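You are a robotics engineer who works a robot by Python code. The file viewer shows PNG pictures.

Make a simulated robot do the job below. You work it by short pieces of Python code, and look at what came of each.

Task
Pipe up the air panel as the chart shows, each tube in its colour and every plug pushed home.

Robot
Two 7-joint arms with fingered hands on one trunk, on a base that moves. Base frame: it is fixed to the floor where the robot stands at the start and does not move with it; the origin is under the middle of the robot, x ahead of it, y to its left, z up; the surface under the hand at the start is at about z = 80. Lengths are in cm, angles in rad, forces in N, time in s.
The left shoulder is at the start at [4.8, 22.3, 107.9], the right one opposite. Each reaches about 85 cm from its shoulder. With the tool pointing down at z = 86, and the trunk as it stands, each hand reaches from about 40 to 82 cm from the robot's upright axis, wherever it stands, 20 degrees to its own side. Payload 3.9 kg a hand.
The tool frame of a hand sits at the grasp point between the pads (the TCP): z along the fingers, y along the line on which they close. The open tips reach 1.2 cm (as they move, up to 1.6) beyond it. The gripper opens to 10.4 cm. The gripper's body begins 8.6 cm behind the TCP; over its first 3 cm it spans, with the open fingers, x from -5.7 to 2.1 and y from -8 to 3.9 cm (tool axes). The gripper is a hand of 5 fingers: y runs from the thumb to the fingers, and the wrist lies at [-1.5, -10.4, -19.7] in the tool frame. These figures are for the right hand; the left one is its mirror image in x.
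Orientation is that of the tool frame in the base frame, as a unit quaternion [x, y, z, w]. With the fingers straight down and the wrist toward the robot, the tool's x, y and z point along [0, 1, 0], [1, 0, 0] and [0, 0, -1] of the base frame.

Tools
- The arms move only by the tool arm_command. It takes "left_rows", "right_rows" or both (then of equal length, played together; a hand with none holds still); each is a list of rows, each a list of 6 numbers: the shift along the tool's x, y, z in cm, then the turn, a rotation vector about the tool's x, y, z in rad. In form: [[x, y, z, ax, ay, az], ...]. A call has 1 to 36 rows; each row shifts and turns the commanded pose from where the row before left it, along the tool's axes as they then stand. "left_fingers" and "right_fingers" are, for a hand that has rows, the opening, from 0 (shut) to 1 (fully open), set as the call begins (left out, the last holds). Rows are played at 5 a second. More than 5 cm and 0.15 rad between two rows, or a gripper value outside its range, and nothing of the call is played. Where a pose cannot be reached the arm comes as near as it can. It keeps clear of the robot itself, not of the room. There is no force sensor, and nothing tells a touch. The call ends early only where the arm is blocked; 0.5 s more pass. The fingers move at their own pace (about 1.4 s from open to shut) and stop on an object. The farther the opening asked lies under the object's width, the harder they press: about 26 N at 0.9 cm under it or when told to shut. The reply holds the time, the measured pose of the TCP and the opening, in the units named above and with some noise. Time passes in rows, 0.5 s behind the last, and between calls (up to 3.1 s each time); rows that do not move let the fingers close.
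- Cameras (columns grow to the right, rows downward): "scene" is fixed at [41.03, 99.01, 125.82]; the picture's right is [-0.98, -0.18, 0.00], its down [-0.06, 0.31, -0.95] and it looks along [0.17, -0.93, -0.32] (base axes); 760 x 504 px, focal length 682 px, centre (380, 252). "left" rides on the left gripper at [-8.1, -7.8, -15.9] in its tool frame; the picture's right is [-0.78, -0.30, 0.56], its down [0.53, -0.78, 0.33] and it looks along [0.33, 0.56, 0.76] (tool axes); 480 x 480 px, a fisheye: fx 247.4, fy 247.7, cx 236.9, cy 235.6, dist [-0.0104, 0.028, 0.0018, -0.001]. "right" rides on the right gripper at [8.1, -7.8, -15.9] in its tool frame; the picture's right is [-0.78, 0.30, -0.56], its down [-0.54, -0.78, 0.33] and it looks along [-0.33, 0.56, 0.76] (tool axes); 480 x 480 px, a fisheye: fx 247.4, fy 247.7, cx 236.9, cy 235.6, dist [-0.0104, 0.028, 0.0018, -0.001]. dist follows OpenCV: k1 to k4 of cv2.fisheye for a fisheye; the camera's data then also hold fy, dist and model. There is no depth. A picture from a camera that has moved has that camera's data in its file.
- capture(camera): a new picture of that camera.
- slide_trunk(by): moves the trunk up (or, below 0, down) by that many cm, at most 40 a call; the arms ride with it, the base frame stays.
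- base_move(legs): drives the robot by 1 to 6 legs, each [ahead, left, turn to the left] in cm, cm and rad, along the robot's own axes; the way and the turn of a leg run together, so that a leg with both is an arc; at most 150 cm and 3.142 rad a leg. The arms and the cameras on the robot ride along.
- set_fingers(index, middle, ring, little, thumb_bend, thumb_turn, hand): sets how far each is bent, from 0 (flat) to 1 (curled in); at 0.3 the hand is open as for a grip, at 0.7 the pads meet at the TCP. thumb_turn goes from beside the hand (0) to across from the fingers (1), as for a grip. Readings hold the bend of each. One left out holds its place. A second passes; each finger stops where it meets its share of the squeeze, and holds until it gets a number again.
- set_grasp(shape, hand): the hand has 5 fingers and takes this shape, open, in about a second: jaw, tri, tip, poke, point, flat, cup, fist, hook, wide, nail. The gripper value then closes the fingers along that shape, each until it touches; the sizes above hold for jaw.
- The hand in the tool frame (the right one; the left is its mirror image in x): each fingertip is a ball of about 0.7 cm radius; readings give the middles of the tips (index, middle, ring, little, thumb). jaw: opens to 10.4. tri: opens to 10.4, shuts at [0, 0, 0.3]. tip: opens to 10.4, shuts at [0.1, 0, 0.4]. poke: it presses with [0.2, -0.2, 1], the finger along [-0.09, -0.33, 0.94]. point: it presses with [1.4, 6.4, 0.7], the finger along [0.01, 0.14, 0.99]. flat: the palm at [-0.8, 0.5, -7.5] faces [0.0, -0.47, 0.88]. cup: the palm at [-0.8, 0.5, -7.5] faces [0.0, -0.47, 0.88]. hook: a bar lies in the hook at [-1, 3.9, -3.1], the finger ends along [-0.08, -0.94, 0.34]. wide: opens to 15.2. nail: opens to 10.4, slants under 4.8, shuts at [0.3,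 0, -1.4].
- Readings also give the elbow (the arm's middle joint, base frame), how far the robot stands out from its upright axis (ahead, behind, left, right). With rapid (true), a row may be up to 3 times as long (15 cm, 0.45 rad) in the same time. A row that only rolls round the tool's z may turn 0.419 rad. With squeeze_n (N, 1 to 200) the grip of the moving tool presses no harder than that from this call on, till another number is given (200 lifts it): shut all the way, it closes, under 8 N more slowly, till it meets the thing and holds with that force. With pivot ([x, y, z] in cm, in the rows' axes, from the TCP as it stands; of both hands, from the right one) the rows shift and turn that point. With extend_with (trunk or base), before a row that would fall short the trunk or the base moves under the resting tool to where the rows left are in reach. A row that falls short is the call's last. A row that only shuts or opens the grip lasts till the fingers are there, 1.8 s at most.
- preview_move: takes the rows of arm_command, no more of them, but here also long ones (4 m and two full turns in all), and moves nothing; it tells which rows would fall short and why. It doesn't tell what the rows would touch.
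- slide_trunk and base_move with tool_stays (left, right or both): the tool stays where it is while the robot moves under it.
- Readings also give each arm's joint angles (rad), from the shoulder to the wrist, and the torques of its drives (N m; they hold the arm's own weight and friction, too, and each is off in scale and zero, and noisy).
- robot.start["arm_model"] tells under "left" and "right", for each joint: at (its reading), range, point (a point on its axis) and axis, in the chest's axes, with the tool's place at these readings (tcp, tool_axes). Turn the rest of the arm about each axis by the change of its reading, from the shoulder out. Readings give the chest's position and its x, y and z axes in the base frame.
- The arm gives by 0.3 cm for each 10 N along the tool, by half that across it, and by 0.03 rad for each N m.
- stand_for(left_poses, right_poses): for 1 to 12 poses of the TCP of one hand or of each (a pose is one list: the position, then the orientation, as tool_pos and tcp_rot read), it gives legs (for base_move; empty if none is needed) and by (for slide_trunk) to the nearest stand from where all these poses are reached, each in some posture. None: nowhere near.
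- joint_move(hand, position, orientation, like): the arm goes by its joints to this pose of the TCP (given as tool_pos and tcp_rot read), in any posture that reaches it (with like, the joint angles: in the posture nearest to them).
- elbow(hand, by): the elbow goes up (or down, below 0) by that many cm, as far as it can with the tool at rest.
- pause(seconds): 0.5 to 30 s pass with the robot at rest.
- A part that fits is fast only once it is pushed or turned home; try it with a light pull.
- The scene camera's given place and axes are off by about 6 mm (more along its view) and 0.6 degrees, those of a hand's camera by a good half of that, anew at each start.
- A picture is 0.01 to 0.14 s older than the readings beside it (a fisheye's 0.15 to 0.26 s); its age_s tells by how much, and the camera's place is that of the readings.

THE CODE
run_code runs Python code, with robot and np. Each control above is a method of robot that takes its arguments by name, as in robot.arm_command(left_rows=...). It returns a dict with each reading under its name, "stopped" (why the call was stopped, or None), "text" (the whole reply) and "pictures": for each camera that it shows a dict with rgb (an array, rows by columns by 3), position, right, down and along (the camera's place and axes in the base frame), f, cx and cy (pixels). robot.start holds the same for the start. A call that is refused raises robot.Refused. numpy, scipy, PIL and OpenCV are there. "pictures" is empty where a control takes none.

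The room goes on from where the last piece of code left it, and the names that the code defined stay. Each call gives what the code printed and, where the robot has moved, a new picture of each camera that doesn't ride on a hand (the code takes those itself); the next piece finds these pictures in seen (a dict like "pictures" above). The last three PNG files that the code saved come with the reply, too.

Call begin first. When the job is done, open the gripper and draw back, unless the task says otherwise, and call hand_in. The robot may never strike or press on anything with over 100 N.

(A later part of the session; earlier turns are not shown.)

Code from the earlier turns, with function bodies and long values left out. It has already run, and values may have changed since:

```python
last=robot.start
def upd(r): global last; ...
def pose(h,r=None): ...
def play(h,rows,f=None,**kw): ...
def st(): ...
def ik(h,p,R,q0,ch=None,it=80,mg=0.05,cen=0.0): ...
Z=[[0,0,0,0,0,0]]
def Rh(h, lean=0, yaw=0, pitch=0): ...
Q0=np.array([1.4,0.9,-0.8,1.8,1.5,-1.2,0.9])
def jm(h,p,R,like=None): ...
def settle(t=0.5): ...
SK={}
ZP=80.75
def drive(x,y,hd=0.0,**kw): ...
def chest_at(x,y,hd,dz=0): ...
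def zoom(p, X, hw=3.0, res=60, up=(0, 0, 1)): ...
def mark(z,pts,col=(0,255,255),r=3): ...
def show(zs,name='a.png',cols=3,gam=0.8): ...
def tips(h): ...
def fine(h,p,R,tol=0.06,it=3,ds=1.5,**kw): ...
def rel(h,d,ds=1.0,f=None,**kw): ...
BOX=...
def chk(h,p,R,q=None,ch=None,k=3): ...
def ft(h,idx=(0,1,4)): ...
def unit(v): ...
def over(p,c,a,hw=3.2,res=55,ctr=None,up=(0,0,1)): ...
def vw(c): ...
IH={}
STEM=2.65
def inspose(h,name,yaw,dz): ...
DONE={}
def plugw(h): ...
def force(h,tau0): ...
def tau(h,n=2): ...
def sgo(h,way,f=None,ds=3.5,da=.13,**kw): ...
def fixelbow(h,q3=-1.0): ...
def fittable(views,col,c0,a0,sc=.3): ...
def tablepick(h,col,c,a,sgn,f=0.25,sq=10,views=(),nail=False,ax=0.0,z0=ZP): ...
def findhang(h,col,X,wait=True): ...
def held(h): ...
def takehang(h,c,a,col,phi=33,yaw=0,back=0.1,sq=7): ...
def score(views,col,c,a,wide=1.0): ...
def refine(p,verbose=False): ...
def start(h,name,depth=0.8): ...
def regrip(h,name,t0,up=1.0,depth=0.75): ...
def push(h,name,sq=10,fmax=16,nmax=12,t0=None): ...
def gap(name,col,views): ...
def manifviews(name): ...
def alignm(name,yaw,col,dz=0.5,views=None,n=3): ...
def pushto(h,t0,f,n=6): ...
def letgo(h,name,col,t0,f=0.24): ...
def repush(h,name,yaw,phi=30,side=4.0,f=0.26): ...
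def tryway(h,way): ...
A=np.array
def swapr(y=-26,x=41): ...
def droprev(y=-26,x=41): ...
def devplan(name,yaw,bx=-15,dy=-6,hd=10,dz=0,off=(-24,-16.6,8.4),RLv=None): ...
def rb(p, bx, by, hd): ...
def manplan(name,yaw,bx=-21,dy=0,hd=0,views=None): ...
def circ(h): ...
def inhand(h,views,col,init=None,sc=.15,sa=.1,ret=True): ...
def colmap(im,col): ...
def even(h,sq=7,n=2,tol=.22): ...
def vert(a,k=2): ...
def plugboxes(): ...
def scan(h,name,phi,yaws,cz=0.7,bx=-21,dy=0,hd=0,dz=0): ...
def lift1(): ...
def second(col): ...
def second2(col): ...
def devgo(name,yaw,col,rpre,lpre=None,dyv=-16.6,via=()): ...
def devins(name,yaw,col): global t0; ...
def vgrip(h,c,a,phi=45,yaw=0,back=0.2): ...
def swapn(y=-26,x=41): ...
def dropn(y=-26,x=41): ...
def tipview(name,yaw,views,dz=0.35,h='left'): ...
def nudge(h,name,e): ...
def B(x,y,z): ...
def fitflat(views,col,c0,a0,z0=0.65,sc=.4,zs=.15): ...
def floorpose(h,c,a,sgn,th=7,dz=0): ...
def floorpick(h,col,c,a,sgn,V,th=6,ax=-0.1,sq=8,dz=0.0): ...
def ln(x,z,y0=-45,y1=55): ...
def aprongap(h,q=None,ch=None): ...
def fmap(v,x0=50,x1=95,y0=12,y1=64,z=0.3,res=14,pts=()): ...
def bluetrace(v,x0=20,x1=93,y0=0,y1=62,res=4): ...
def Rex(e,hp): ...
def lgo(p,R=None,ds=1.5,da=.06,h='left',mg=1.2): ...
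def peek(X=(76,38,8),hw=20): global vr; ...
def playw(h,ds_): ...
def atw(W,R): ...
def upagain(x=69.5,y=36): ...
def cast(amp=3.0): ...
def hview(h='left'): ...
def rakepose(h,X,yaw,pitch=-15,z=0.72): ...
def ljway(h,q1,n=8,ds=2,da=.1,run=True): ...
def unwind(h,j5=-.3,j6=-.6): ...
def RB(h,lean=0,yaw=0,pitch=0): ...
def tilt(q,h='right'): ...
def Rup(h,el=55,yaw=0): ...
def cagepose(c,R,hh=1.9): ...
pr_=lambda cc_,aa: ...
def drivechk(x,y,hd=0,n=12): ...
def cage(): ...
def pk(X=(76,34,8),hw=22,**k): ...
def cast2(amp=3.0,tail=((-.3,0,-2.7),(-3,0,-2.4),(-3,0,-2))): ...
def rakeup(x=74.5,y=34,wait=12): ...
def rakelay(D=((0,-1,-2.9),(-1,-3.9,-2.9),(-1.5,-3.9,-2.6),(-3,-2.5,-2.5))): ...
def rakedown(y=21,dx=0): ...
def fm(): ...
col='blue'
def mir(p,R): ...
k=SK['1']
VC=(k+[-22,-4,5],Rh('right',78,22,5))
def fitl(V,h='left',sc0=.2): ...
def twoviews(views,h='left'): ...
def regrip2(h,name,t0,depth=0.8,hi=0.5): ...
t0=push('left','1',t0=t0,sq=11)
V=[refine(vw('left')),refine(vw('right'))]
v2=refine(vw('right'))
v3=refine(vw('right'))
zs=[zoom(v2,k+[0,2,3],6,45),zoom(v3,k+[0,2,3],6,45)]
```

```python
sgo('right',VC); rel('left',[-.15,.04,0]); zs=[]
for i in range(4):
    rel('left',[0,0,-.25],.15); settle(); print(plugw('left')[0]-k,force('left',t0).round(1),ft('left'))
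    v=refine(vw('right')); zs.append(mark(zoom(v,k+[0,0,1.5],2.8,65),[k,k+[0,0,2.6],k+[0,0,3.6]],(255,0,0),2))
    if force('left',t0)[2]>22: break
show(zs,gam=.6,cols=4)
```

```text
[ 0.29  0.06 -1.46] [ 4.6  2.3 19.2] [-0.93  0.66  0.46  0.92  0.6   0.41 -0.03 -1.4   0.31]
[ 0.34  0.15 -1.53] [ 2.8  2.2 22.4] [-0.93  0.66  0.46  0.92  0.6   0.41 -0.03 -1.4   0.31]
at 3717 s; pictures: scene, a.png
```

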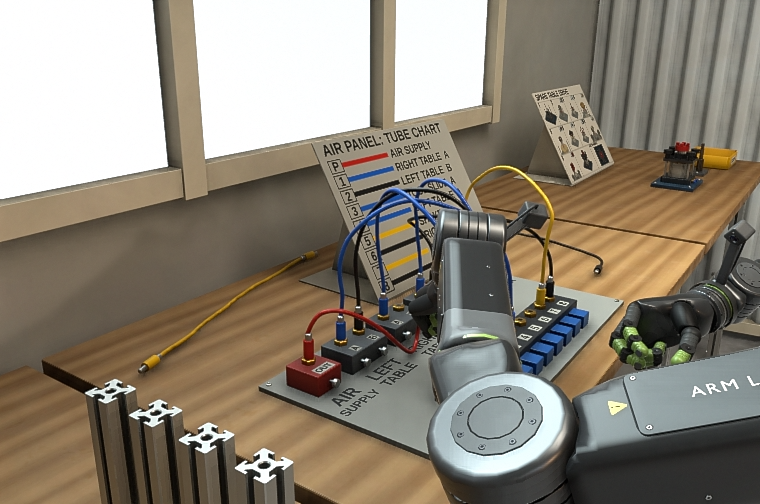

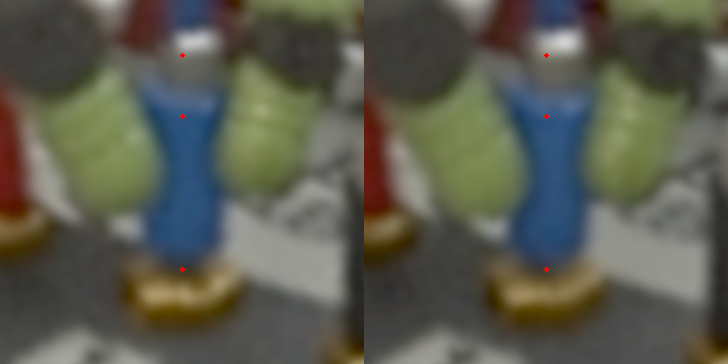

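```python
for i in range(4):
    rel('left',[0,0,.3],.15); settle(); print(plugw('left')[0]-k,force('left',t0).round(1))
vl=vw('left'); v2=vw('right'); sgo('right',(k+[-12,-14,9],Rh('right',70,50,5))); settle(); v3=vw('right'); sc=vw('scene')
show([zoom(vl,k+[0,2,6],7,40,up=(1,0,0)),zoom(v2,k+[0,2,6],7,40),zoom(v3,k+[0,2,6],7,40),zoom(sc,k+[3,4,6],7,40)],gam=.5,cols=2)
```

```text
[ 0.31  0.17 -1.51] [ 4.3  2.  17.3]
[ 0.28  0.19 -1.48] [ 5.   1.2 11.7]
[ 0.19  0.08 -1.35] [3.8 1.8 8. ]
[ 0.14  0.11 -1.3 ] [ 6.3 -0.3  3.2]
off by 0.51 cm 0.005 rad
at 3723 s; pictures: scene, a.png
```

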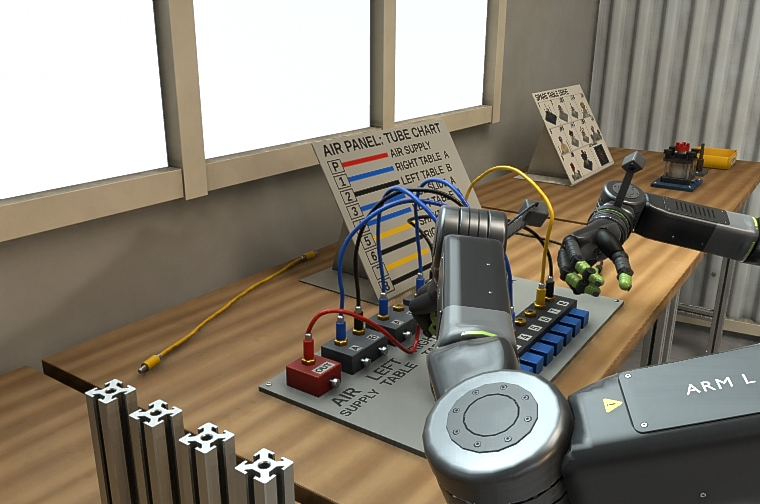

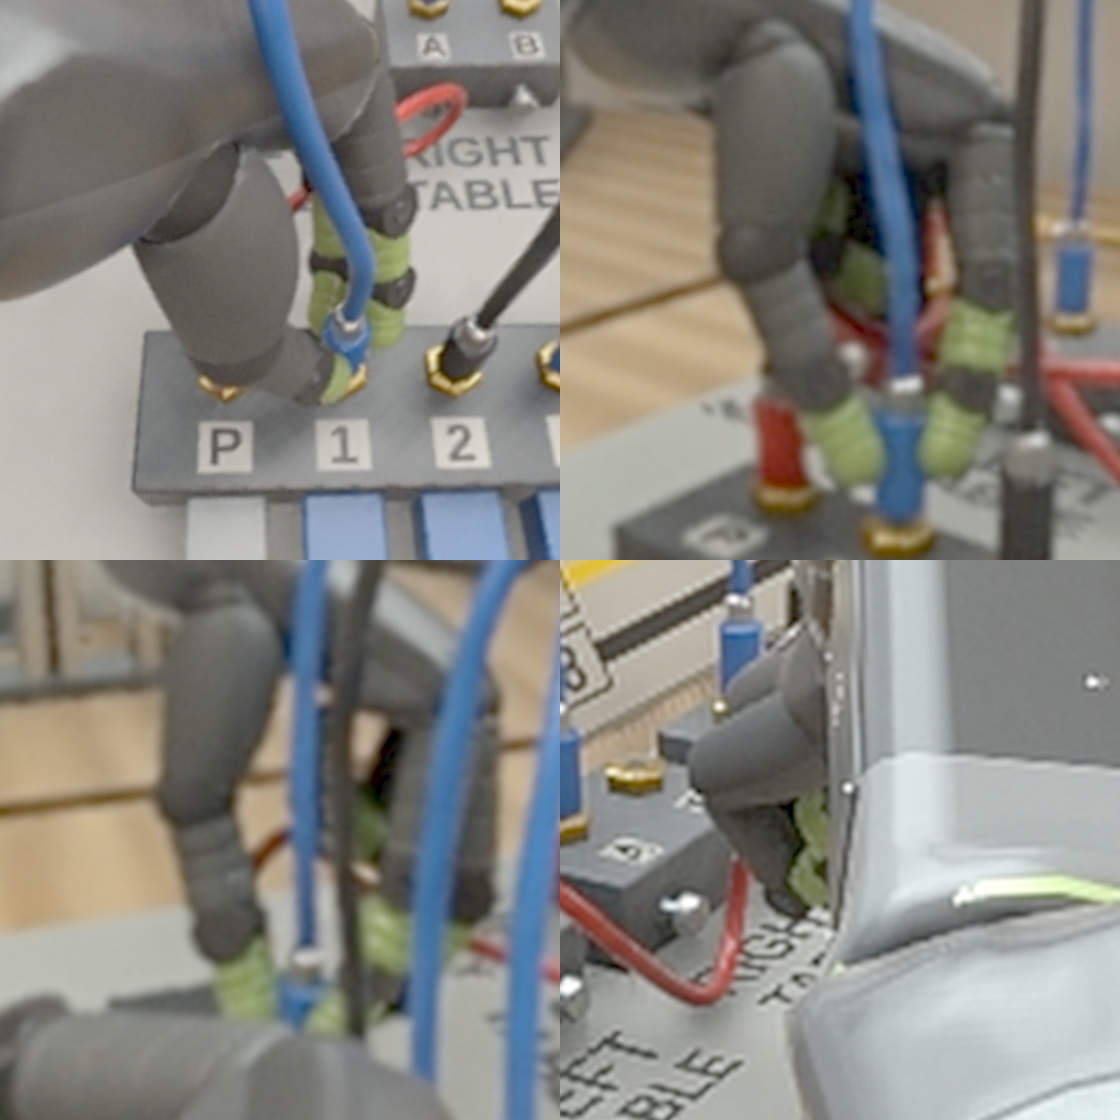

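```python
play('left',Z,0.21); settle(); p,R=pose('left')
Rn=Rh('left',14,-25); a=Rn.T@A([0,0,-1.]); IH['left']=(A([0,-.1,.38])+2.0*a,a)
P=k+[0,0,-0.88]-Rn@(IH['left'][0]+STEM*a); print(P-p,chk('left',P-[0,0,.7],Rn,k=3))
sgo('right',VC); sgo('left',(P+[0,0,.25],Rn),ds=.25,da=.03); fine('left',P+[0,0,.25],Rn,it=2,tol=.08,ds=.3); settle()
V=[refine(vw('left')),refine(vw('right'))]
zs=[zoom(V[0],k+[0,0,2.5],3.2,60,up=(1,0,0)),mark(zoom(V[1],k+[0,0,2.5],3.2,60),[k,k+[0,0,2.6],k+[0,0,3.6]],(255,0,0),2)]; show(zs,gam=.6); print(tips('left')[[0,1,4]]-k)
```

```text
[-0.29 -0.11  1.91] [(2.0, 'pP', 'tIP'), (2.1, 'p2', 'iDIP'), (3.6, 'manif', 'iDIP')]
off by 0.56 cm 0.005 rad
[[ 1.36 -1.56  4.32]
 [ 2.03  0.05  3.87]
 [-1.61  0.9   4.12]]
at 3733 s; pictures: scene, a.png
```

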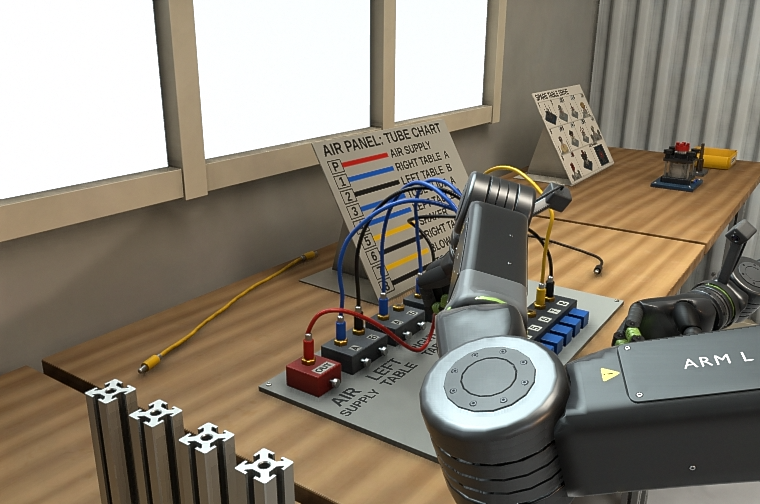

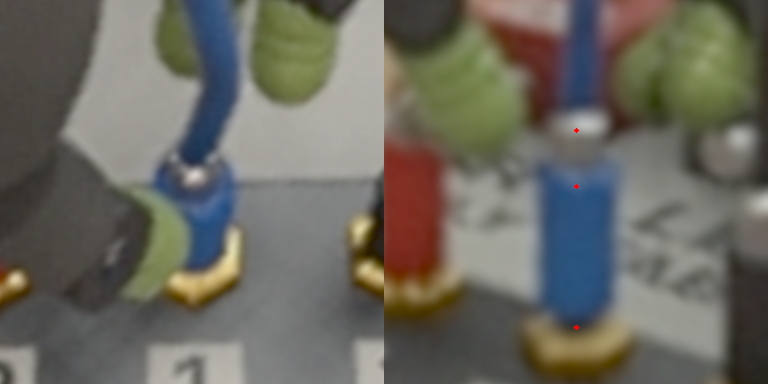

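```python
rel('left',[0,0,-.15],.1); rel('left',[0,0,-.15],.1); t0=tau('left'); play('left',Z,0.0,squeeze_n=10); settle(); print(ft('left'),force('left',t0).round(1),tips('left')[[0,1,4]]-k)
zs=[]
for i in range(7):
    rel('left',[0,0,-.25],.15); settle(); F=force('left',t0); print(plugw('left')[0]-k,F.round(1),ft('left'))
    v=refine(vw('right')); zs.append(mark(zoom(v,k+[0,0,2.2],3,55),[k,k+[0,0,2.6],k+[0,0,3.6]],(255,0,0),2))
    if F[2]>15: break
show(zs,gam=.6,cols=4)
```

```text
[-0.93  0.29  0.39  0.94  0.5   0.39 -0.02 -1.18  0.29] [0.1 1.3 1.4] [[ 0.13 -1.02  3.96]
 [ 1.09  0.54  3.52]
 [-0.82  0.43  3.84]]
[ 0.22 -0.02 -0.91] [2.3 1.9 4.6] [-1.01  0.35  0.43  0.95  0.4   0.46 -0.02 -1.18  0.29]
[ 0.38  0.13 -0.98] [2.  3.3 8. ] [-1.01  0.35  0.43  0.95  0.4   0.46 -0.02 -1.18  0.29]
[ 0.39  0.15 -1.03] [ 2.6  0.4 10.4] [-1.01  0.35  0.43  0.95  0.4   0.46 -0.02 -1.18  0.29]
[ 0.36  0.04 -1.06] [ 2.3  2.8 13.1] [-1.01  0.35  0.43  0.91  0.42  0.4  -0.02 -1.18  0.29]
[ 0.28  0.11 -1.3 ] [ 2.3  2.6 12.8] [-1.01  0.35  0.43  0.8   0.37  0.52 -0.02 -1.18  0.29]
[ 0.3   0.1  -1.38] [ 3.1  2.4 14.5] [-1.01  0.35  0.43  0.8   0.37  0.52 -0.02 -1.18  0.29]
[ 0.33 -0.04 -1.55] [ 1.7  4.  17.5] [-1.01  0.35  0.43  0.91  0.42  0.45 -0.02 -1.18  0.29]
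at 3746 s; pictures: scene, a.png
```

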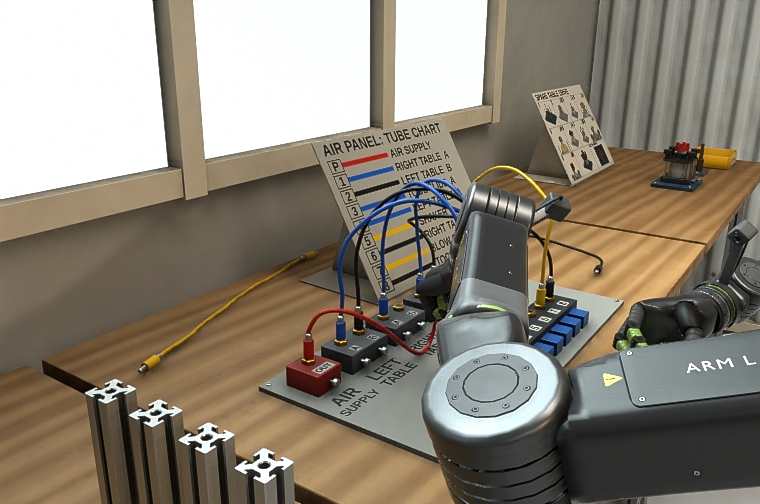

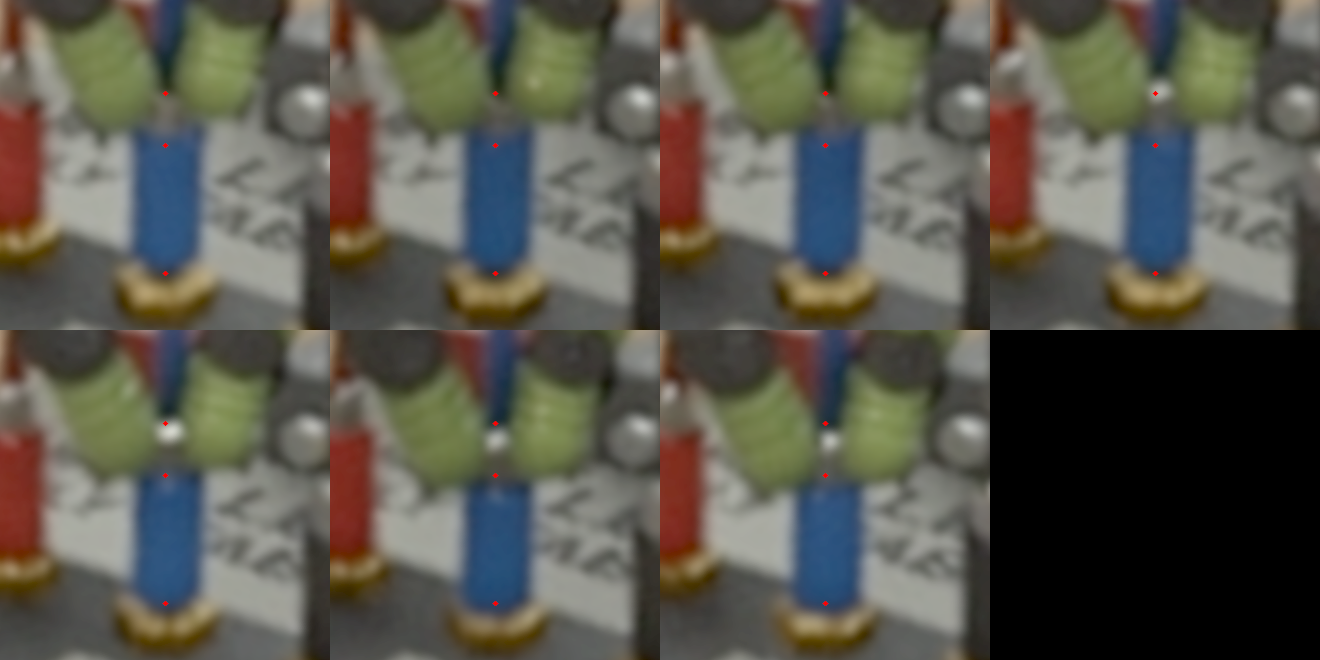

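```python
def letgo2(h,name,col,t0,f=0.24):
    F=pushto(h,t0,13); z1=pose(h)[0][2]; print('home',F.round(1),plugw(h)[0]-SK[name])
    rel(h,[0,0,max(0,F[2])*0.07],0.3); settle()
    for i in range(3):
        if force(h,t0)[2]<-4: break
        rel(h,[0,0,.2]); settle()
    print('pull',force(h,t0).round(1),'rose %.2f'%(pose(h)[0][2]-z1))
    F=pushto(h,t0,10); print('again',F.round(1),'%.2f'%(pose(h)[0][2]-z1)); rel(h,[0,0,max(0,F[2]-3)*0.06],0.3)
    play(h,Z,f); settle(); rel(h,[0,0,2],.6); DONE[name]=col
letgo2('left','1',col,t0); plugboxes()
p,R=pose('left'); sgo('left',(p+[1,2.5,4],R),ds=1); settle()
v2=refine(vw('right')); zs=[mark(zoom(v2,SK[n]+[0,0,1.5],2.8,65),[SK[n],SK[n]+[0,0,2.6],SK[n]+[0,0,3.6]],(255,0,0),2) for n in ('P','1','2','3')]
zs+=[zoom(v2,k+[2,2,10],14,13),zoom(vw('left'),k+[2,2,6],14,13,up=(1,0,0))]; show(zs,gam=.6,cols=4)
```

```text
home [ 1.7  4.  17.5] [ 0.33 -0.04 -1.55]
pull [ 5.1  1.1 -4. ] rose 0.23
again [ 0.9  3.2 10.6] 0.00
at 3756 s; pictures: scene, a.png
```

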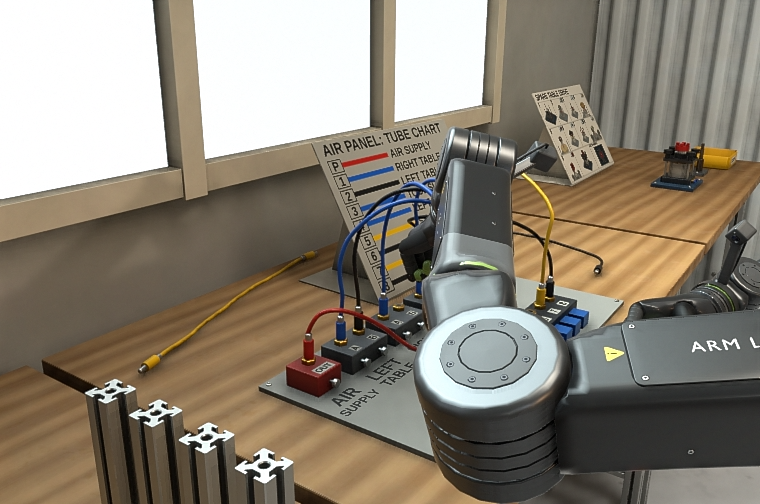

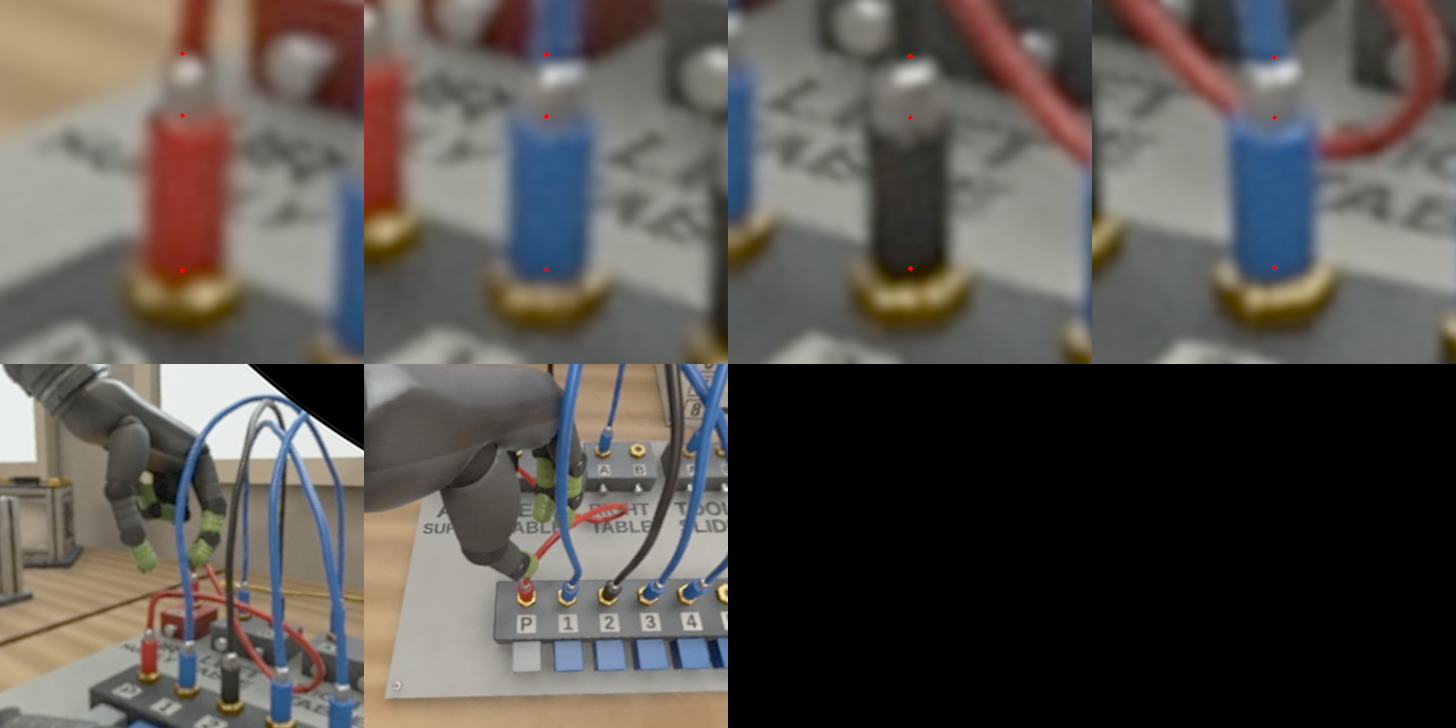

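```python
p,R=pose('left'); sgo('left',[(p+[1,4,2],R),(p+[-6,6,7],R),(A([20,46,106.]),Rh('left',45,-10,5))],ds=1.2); settle()
sgo('right',(A([15,15,104.]),Rh('right',60,15,5))); settle()
vl=vw('left'); vr=vw('right'); sc=vw('scene'); X=A([41,35,90.])
show([zoom(vl,X,15,20),zoom(vr,X,15,20),zoom(sc,X,15,20)],gam=.7,cols=2); st()
```

```text
left [ 20.05  46.04 106.03] x [ 0.13  0.69 -0.71] y [ 0.99 -0.11  0.07] z [-0.03 -0.71 -0.7 ] w 2.68 q [ 1.29  1.17 -0.77  2.3   1.49 -1.    1.26] elb [ -3.67  86.18 105.47]
right [ 14.67  15.04 104.08] x [-0.13  0.48  0.87] y [0.98 0.18 0.05] z [-0.13  0.86 -0.49] w 2.57 q [ 0.65  1.75 -0.52  2.3   2.58 -0.47  0.24] elb [-18.34 -20.85 114.82]
base [-21.26  34.  ] 0.4 trunk [-21.2, 17.9] t 3764.1
at 3764 s; pictures: scene, a.png
```

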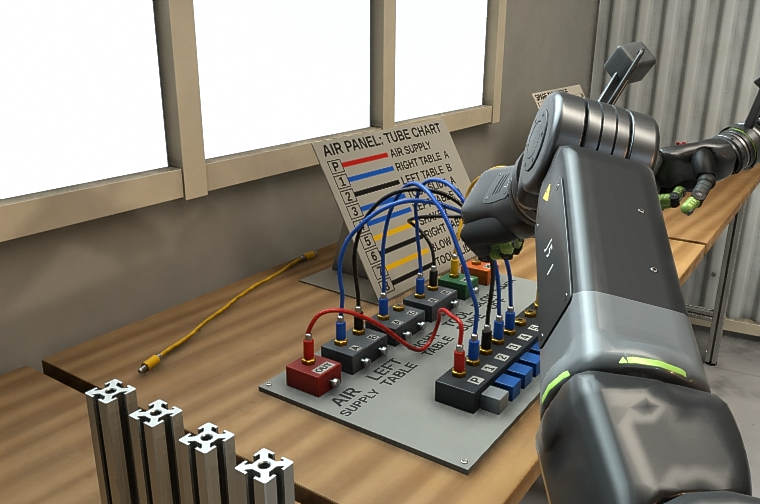

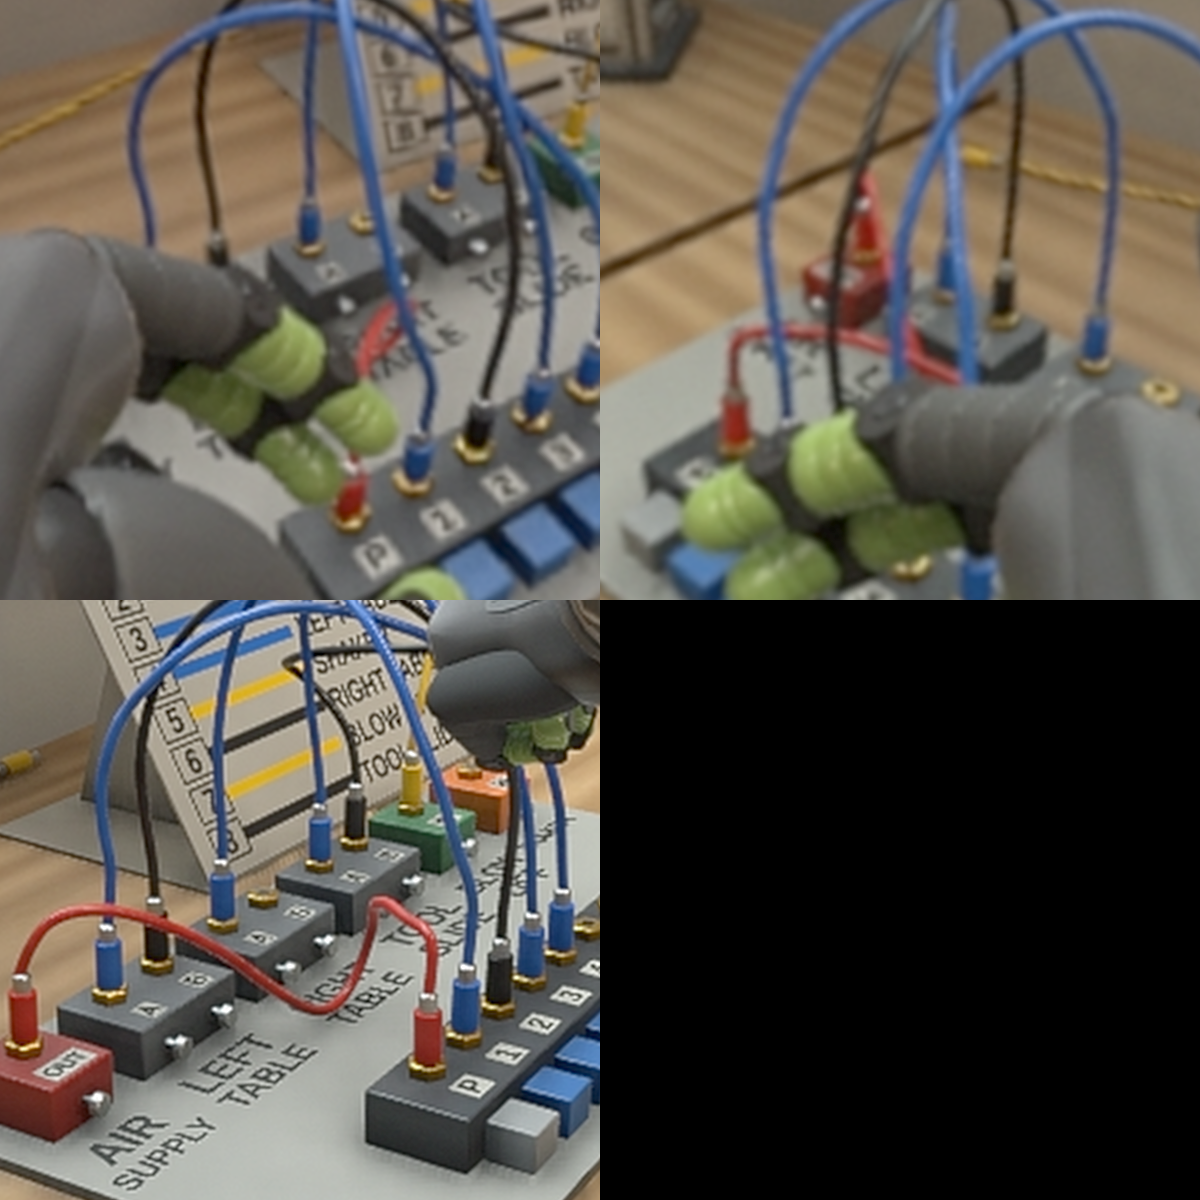

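```python
drive(-24,-20,0); drive(-17.3,-20,0); col='black'
r=jm('left',A([30,2,108.]),Rh('left',55,0,5)) if False else None
upd(robot.set_grasp(shape='nail',hand='right')); play('right',Z,0.25)
r=jm('right',A([33,-27,98.]),Rh('right',10,5,0)); print(r.get('stopped')); st()
print(fixelbow('left')); play('left',Z,0.36)
v=vw('right'); v['occ']=[]; vl=vw('left')
c,a,sc=fittable([v,vl],col,A([33.6,-20,ZP]),unit([-.15,.99,0])); print(c,a,sc); show([over(v,c,a,up=(1,0,0)),over(vl,c,a,up=(1,0,0))],gam=.6)
```

```text
None
left [ 24.23  -8.5  105.9 ] x [ 0.14  0.69 -0.71] y [ 0.99 -0.13  0.07] z [-0.04 -0.71 -0.7 ] w 2.65 q [ 1.28  1.18 -0.77  2.3   1.49 -0.99  1.26] elb [  1.02  31.89 105.16]
right [ 33.08 -26.74  98.04] x [-0.08  0.98  0.17] y [ 1.    0.09 -0.  ] z [-0.02  0.17 -0.98] w 2.66 q [ 1.66  0.63 -1.29  1.96  1.1  -1.45  1.25] elb [ 14.06 -60.46 109.34]
base [-17.42 -20.18] -1.1 trunk [-21.4, 17.8] t 3775.3
[ 1.28  1.18 -0.77  2.3   1.49 -0.99  1.26]
[ 33.6  -20.61  80.76] [-0.15  0.99  0.  ] [0.71 0.54]
at 3777 s; pictures: scene, a.png
```

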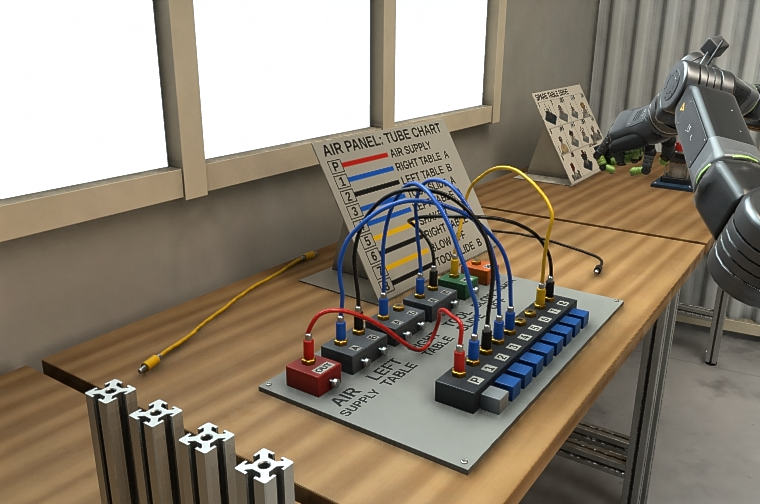

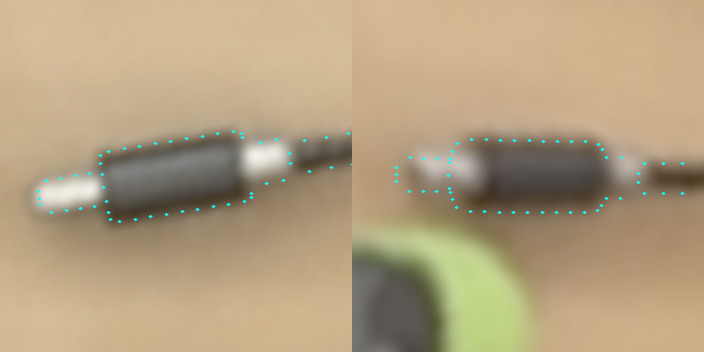

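```python
sgo('left',(A([24,0,108.]),Rh('left',50,0,5)))
zs=tablepick('right',col,c,a,1,f=0.22,sq=8,views=[v],nail=True,ax=-0.1); show(zs,gam=.6)
```

```text
plug [ 33.65 -20.56  80.76] [-0.14  0.99  0.  ] [0.61 0.54 0.37]
 z 79.22 [0.9 0.6 2.7] [ 0.18  1.89 -1.38 -0.83 -0.42 -4.7   0.25 -1.94 -1.46]
held 0.94 [ 0.43  1.14 -1.39 -0.77 -0.26 -5.95  0.32 -1.32 -1.61]
at 3795 s; pictures: scene, a.png
```

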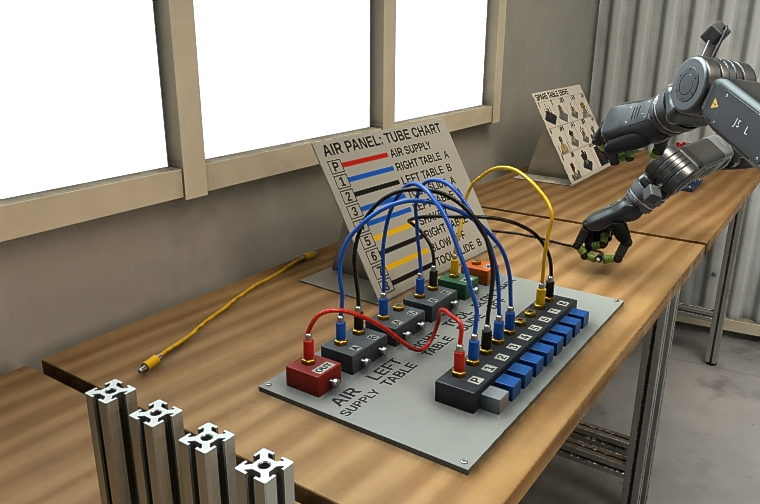

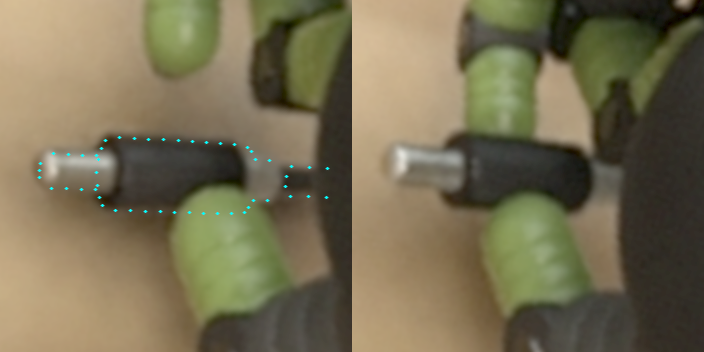

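```python
for w in [(A([37,-29,93.]),Rh('right',22,12)),(A([42,-36,110.]),Rh('right',50,5,5)),(A([43,-36,126.]),Rh('right',68,-10,8)),(A([42,-32,138.]),Rh('right',76,-22,10)),(A([41,-26,145.]),Rh('right',80,-30,10))]:
    sgo('right',w,ds=1.5,da=.07); print(held('right'))
print(A(last['right_joint angles']),ft('right'))
c,a,V=findhang('left',col,[40.5,-27,95]); zs=[over(p,c,a) for p in V]; show(zs,'b.png',gam=.6)
```

```text
2.54
2.54
2.54
2.43
2.44
[ 2.2   0.43 -1.06  1.4   0.93 -1.29  2.18] [ 0.43  1.14 -1.39 -0.77 -0.26 -5.95  0.37 -1.3  -1.65]
still (10, 0.026)
coarse [ 42.   -29.25  96.25] 0.98
fit [ 42.14 -29.58  95.73] [ 0.08 -0.14 -0.99] [0.65 0.54 0.35] 2.23
at 3825 s; pictures: scene, b.png
```

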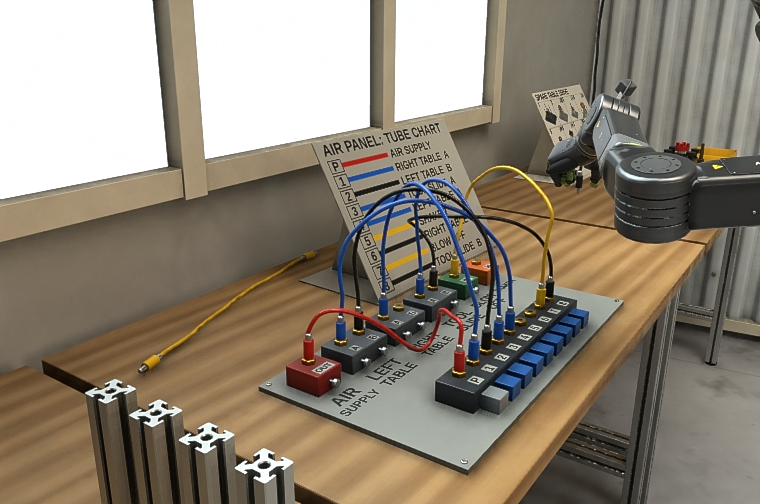

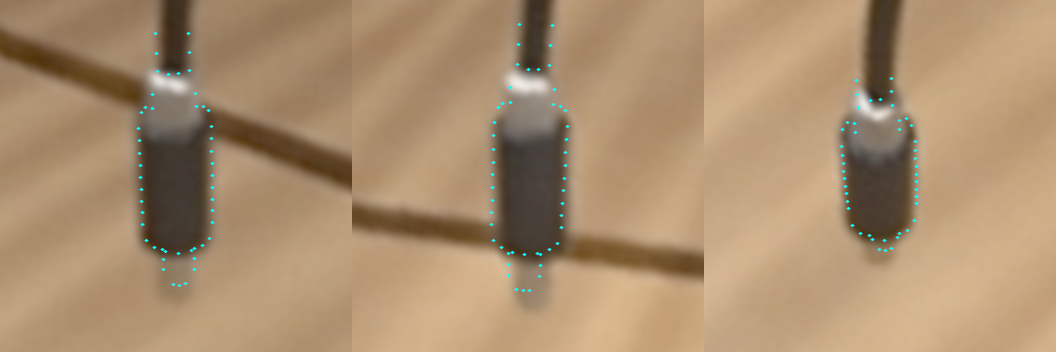

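```python
zs=takehang('left',c,vert(a),col,phi=30,back=0.25); even('left'); print(held('left'),held('right'))
zs.append(zoom(vw('right'),pose('left')[0],3.2,55,up=(1,0,0))); zs.append(zoom(vw('scene'),pose('left')[0],5,35.2)); show(zs,'b.png',gam=.6,cols=4)
```

```text
servo [-0.13  0.54  0.09] [0.58]
 servo [-0.05 -0.09  0.13] [0.48]
held left 0.32 [-0.93  0.88  0.5   0.8   0.73  0.38  0.06 -1.33  0.25]
 even [-0.93  0.88  0.5   0.8   0.73  0.38  0.06 -1.33  0.25]
2.21 2.32
at 3835 s; pictures: scene, b.png
```

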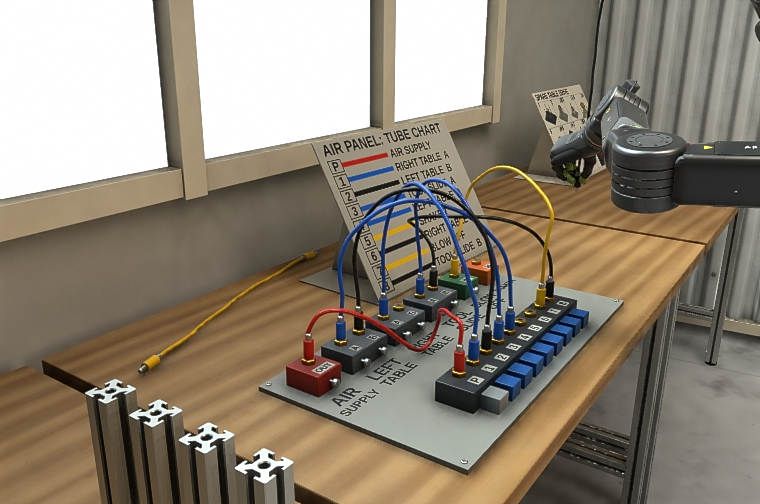

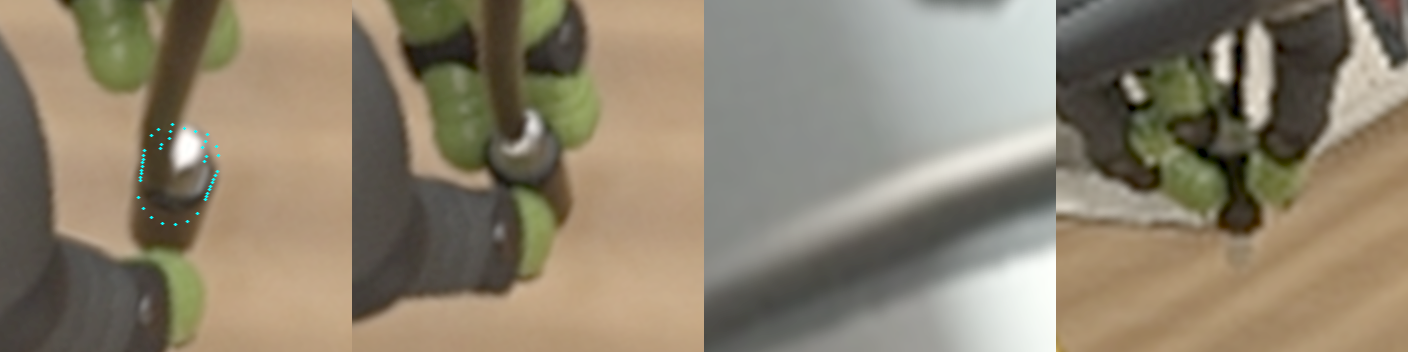

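```python
swapn(); dropn(); second2(col)
```

```text
2.0 2.32
2.05 2.28
2.19 2.41
2.19 2.46 [-0.9   0.86  0.52  0.84  0.72  0.46  0.01 -1.33  0.33]
[-0.91  0.83  0.51  0.94  0.71  0.34  0.01 -1.33  0.33]
still (9, 0.032)
coarse [ 40.   -17.    96.75] 0.79
fit [ 39.93 -17.05  97.26] [-0.1  -0.56 -0.82] [0.49 0.55 0.47] 2.1
 servo [0.21 0.39 0.09] [0.57]
 servo [0.37 0.02 0.32] [0.6]
 servo [-0.04 -0.14 -0.05] [0.61]
held right 0.54 [ 0.99  0.77  0.4  -0.9   0.91  0.51  0.16 -1.33  0.36]
 even [ 0.99  0.77  0.4  -0.9   0.91  0.51  0.16 -1.33  0.36]
2.11 2.24
max span 35.3
2.11 2.27 [ 2.24  1.18 -1.94  1.76  1.95 -0.77  0.76]
[ 1.6   1.16 -1.1   1.76  1.69 -1.05  0.85] [ 1.46  0.39 -1.02  1.6   1.01 -1.23  1.27]
right G [-0.05 -0.14  0.4 ] 1.27 c [-0.12 -0.18  0.53] a [-0.62 -0.14  0.77] tip [-1.76 -0.57  2.58] phi 39 tilt -8 [0.13 0.46 0.45] rep 0.0
left G [-0.12 -0.08  0.36] 1.28 c [-0.    0.06  0.83] a [ 0.46 -0.05  0.89] tip [ 1.22 -0.08  3.18] phi 27 tilt -3 [0.34 0.52 0.44] rep 0.0
[-1.12  0.71  0.51  0.96  0.61  0.3   0.12 -1.34  0.26] [ 0.87  0.74  0.4  -0.79  0.9   0.5   0.   -1.41  0.31]
at 3911 s; pictures: scene, b.png, a.png
```

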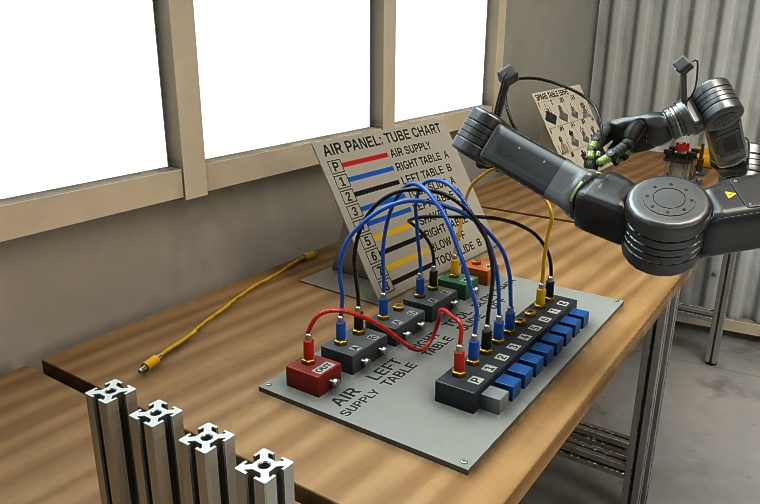

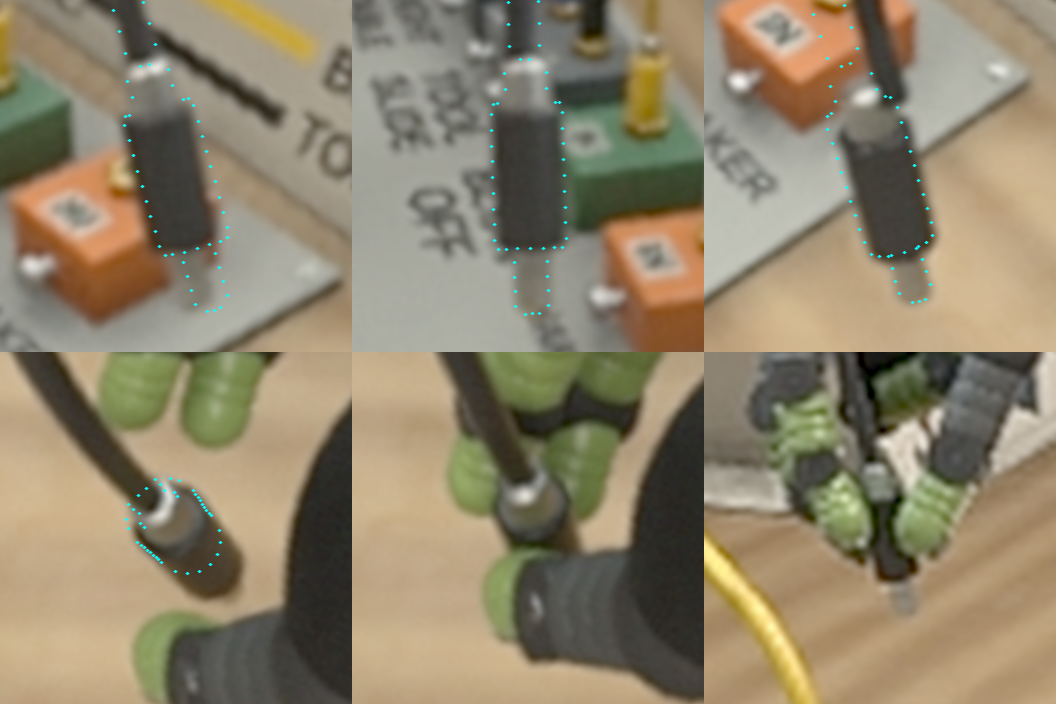

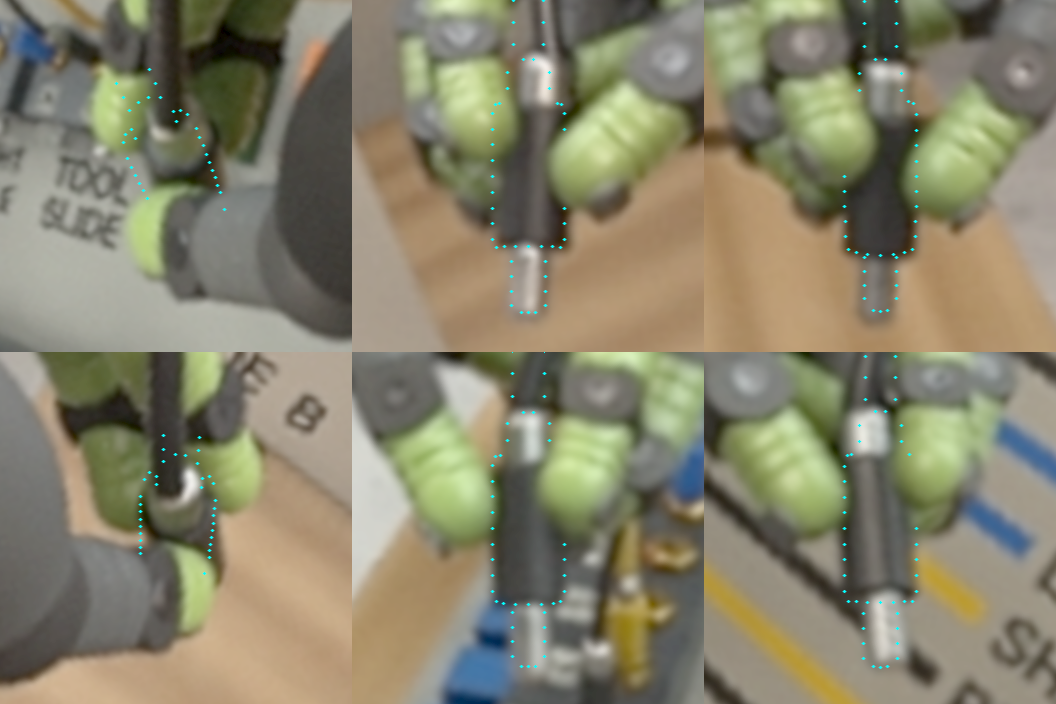

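```python
def plugboxes(hh=5.3):
    for n in DONE:
        BOX['p'+n]=(list(SK[n]+[-.55,-.55,0]),list(SK[n]+[.55,.55,3.4])); BOX['t'+n]=(list(SK[n]+[-.2,-.2,3.4]),list(SK[n]+[.2,.2,hh]))
plugboxes()
def scan2(h,name,yaws,bx=-21,dy=0,hd=0,dz=0,d=-1.4):
    ch=chest_at(bx,SK[name][1]+dy,hd,dz)
    for yw in yaws:
        p,R=inspose(h,name,yw,d); q,n=ik(h,p,R,Q0,ch=ch,cen=.4); print(h,name,yw,q,round(n,3),chk(h,p,R,q,ch,k=4))
scan2('right','RB',(-20,0,15,30,45,55),bx=-15,dy=-6,hd=10)
scan2('left','6',(-35,-25,-10,5,15,30,45))
```

```text
right RB -20 [ 0.89  0.32 -0.74  1.66  0.14 -1.21  1.51] 0.0 [(-0.5, 'pTA', 'rPIP'), (-0.0, 'tTA', 'rPIP'), (1.0, 'tTB', 'lMCP'), (1.0, 'table', 'elbow')]
right RB 0 [ 1.    0.49 -0.84  1.57  0.61 -0.9   1.2 ] 0.0 [(-1.2, 'pTA', 'lDIP'), (-0.4, 'tTA', 'lDIP'), (0.1, 'tTB', 'lMCP'), (1.2, 'pTB', 'lMCP')]
right RB 15 [ 1.07  0.52 -0.88  1.41  1.07 -0.78  0.71] 0.0 [(0.0, 'tTA', 'palm'), (0.1, 'pTA', 'lDIP'), (0.8, 'tTB', 'palm'), (1.8, 'dev', 'tIP')]
right RB 30 [ 1.09  0.41 -0.73  1.18  1.4  -0.95  0.15] 0.0 [(0.4, 'tTB', 'palm2'), (0.8, 'tTA', 'palm'), (1.5, 'pTA', 'rDIP'), (1.8, 'dev', 'tIP')]
right RB 45 [ 1.19  0.28 -0.61  0.83  1.55 -1.2  -0.28] 0.0 [(-0.1, 'tTA', 'tMCP'), (0.8, 'pTA', 'tMCP'), (1.0, 'tTB', 'palm2'), (1.8, 'dev', 'tIP')]
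right RB 55 [ 1.34  0.13 -0.49  0.43  1.5  -1.39 -0.6 ] 0.0 [(-0.4, 'tTA', 'tMCP'), (0.7, 'pTA', 'tMCP'), (1.7, 'pRA', 'iDIP'), (1.8, 'dev', 'tIP')]
left 6 -35 [ 1.18  0.51 -1.02  1.59  1.32 -1.03  0.41] 0.0 [(2.1, 'p7', 'iDIP'), (2.2, 'manif', 'iDIP'), (2.4, 't4', 'tMCP'), (2.6, 't7', 'iDIP')]
left 6 -25 [ 1.18  0.54 -1.07  1.7   1.13 -1.    0.71] 0.0 [(1.8, 'p4', 'lDIP'), (2.0, 't4', 'palm'), (2.2, 'manif', 'iDIP'), (2.5, 'p7', 'iDIP')]
left 6 -10 [ 1.15  0.54 -1.09  1.83  0.82 -1.09  1.14] 0.0 [(0.6, 'p4', 'lDIP'), (0.7, 't4', 'lDIP'), (2.2, 'manif', 'iDIP'), (3.0, 'p7', 'iDIP')]
left 6 5 [ 1.11  0.48 -1.08  1.91  0.56 -1.3   1.45] 0.0 [(0.6, 'p4', 'lDIP'), (0.6, 't4', 'lDIP'), (2.2, 'manif', 'iDIP'), (2.3, 't3', 'lMCP')]
left 6 15 [ 1.08  0.41 -1.08  1.94  0.42 -1.47  1.61] 0.0 [(-0.2, 't4', 'lPIP'), (-0.0, 'p4', 'lPIP'), (2.2, 'manif', 'iDIP'), (2.4, 't3', 'lMCP')]
left 6 30 [ 1.02  0.27 -1.04  1.92  0.2  -1.72  1.75] 0.0 [(0.0, 't4', 'lPIP'), (0.1, 'p4', 'lPIP'), (2.2, 'manif', 'iDIP'), (3.0, 'p3', 'lPIP')]
left 6 45 [ 0.9   0.07 -0.92  1.85 -0.1  -1.93  1.75] 0.0 [(1.3, 'p4', 'rPIP'), (1.5, 't4', 'rPIP'), (2.2, 'manif', 'iDIP'), (2.3, 'p7', 'tIP')]
at 3911 s; pictures: none, as the robot has not moved
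```

```python
k=SK['RB']
devgo('RB',32,col,[43,k[1]-12,118],lpre=[24,k[1]-11,106],via=(A([-1,0,23.]),A([0,.5,11.])))
```

```text
1.7 2.27
[-14.85  18.92   0.16] 1.7 2.26
1.83 2.21
right []
left [('RB', [0.1, 0.02])]
right G [-0.11 -0.01  0.42] 1.24 c [-0.01 -0.08  0.28] a [-0.57 -0.19  0.8 ] tip [-1.53 -0.58  2.39] phi 36 tilt -11 [0.19 0.36 0.54] rep 0.0
[-0.06 -0.13  2.32] [-0.06  0.02 -1.  ]
at 3928 s; pictures: scene, a.png, b.png
```

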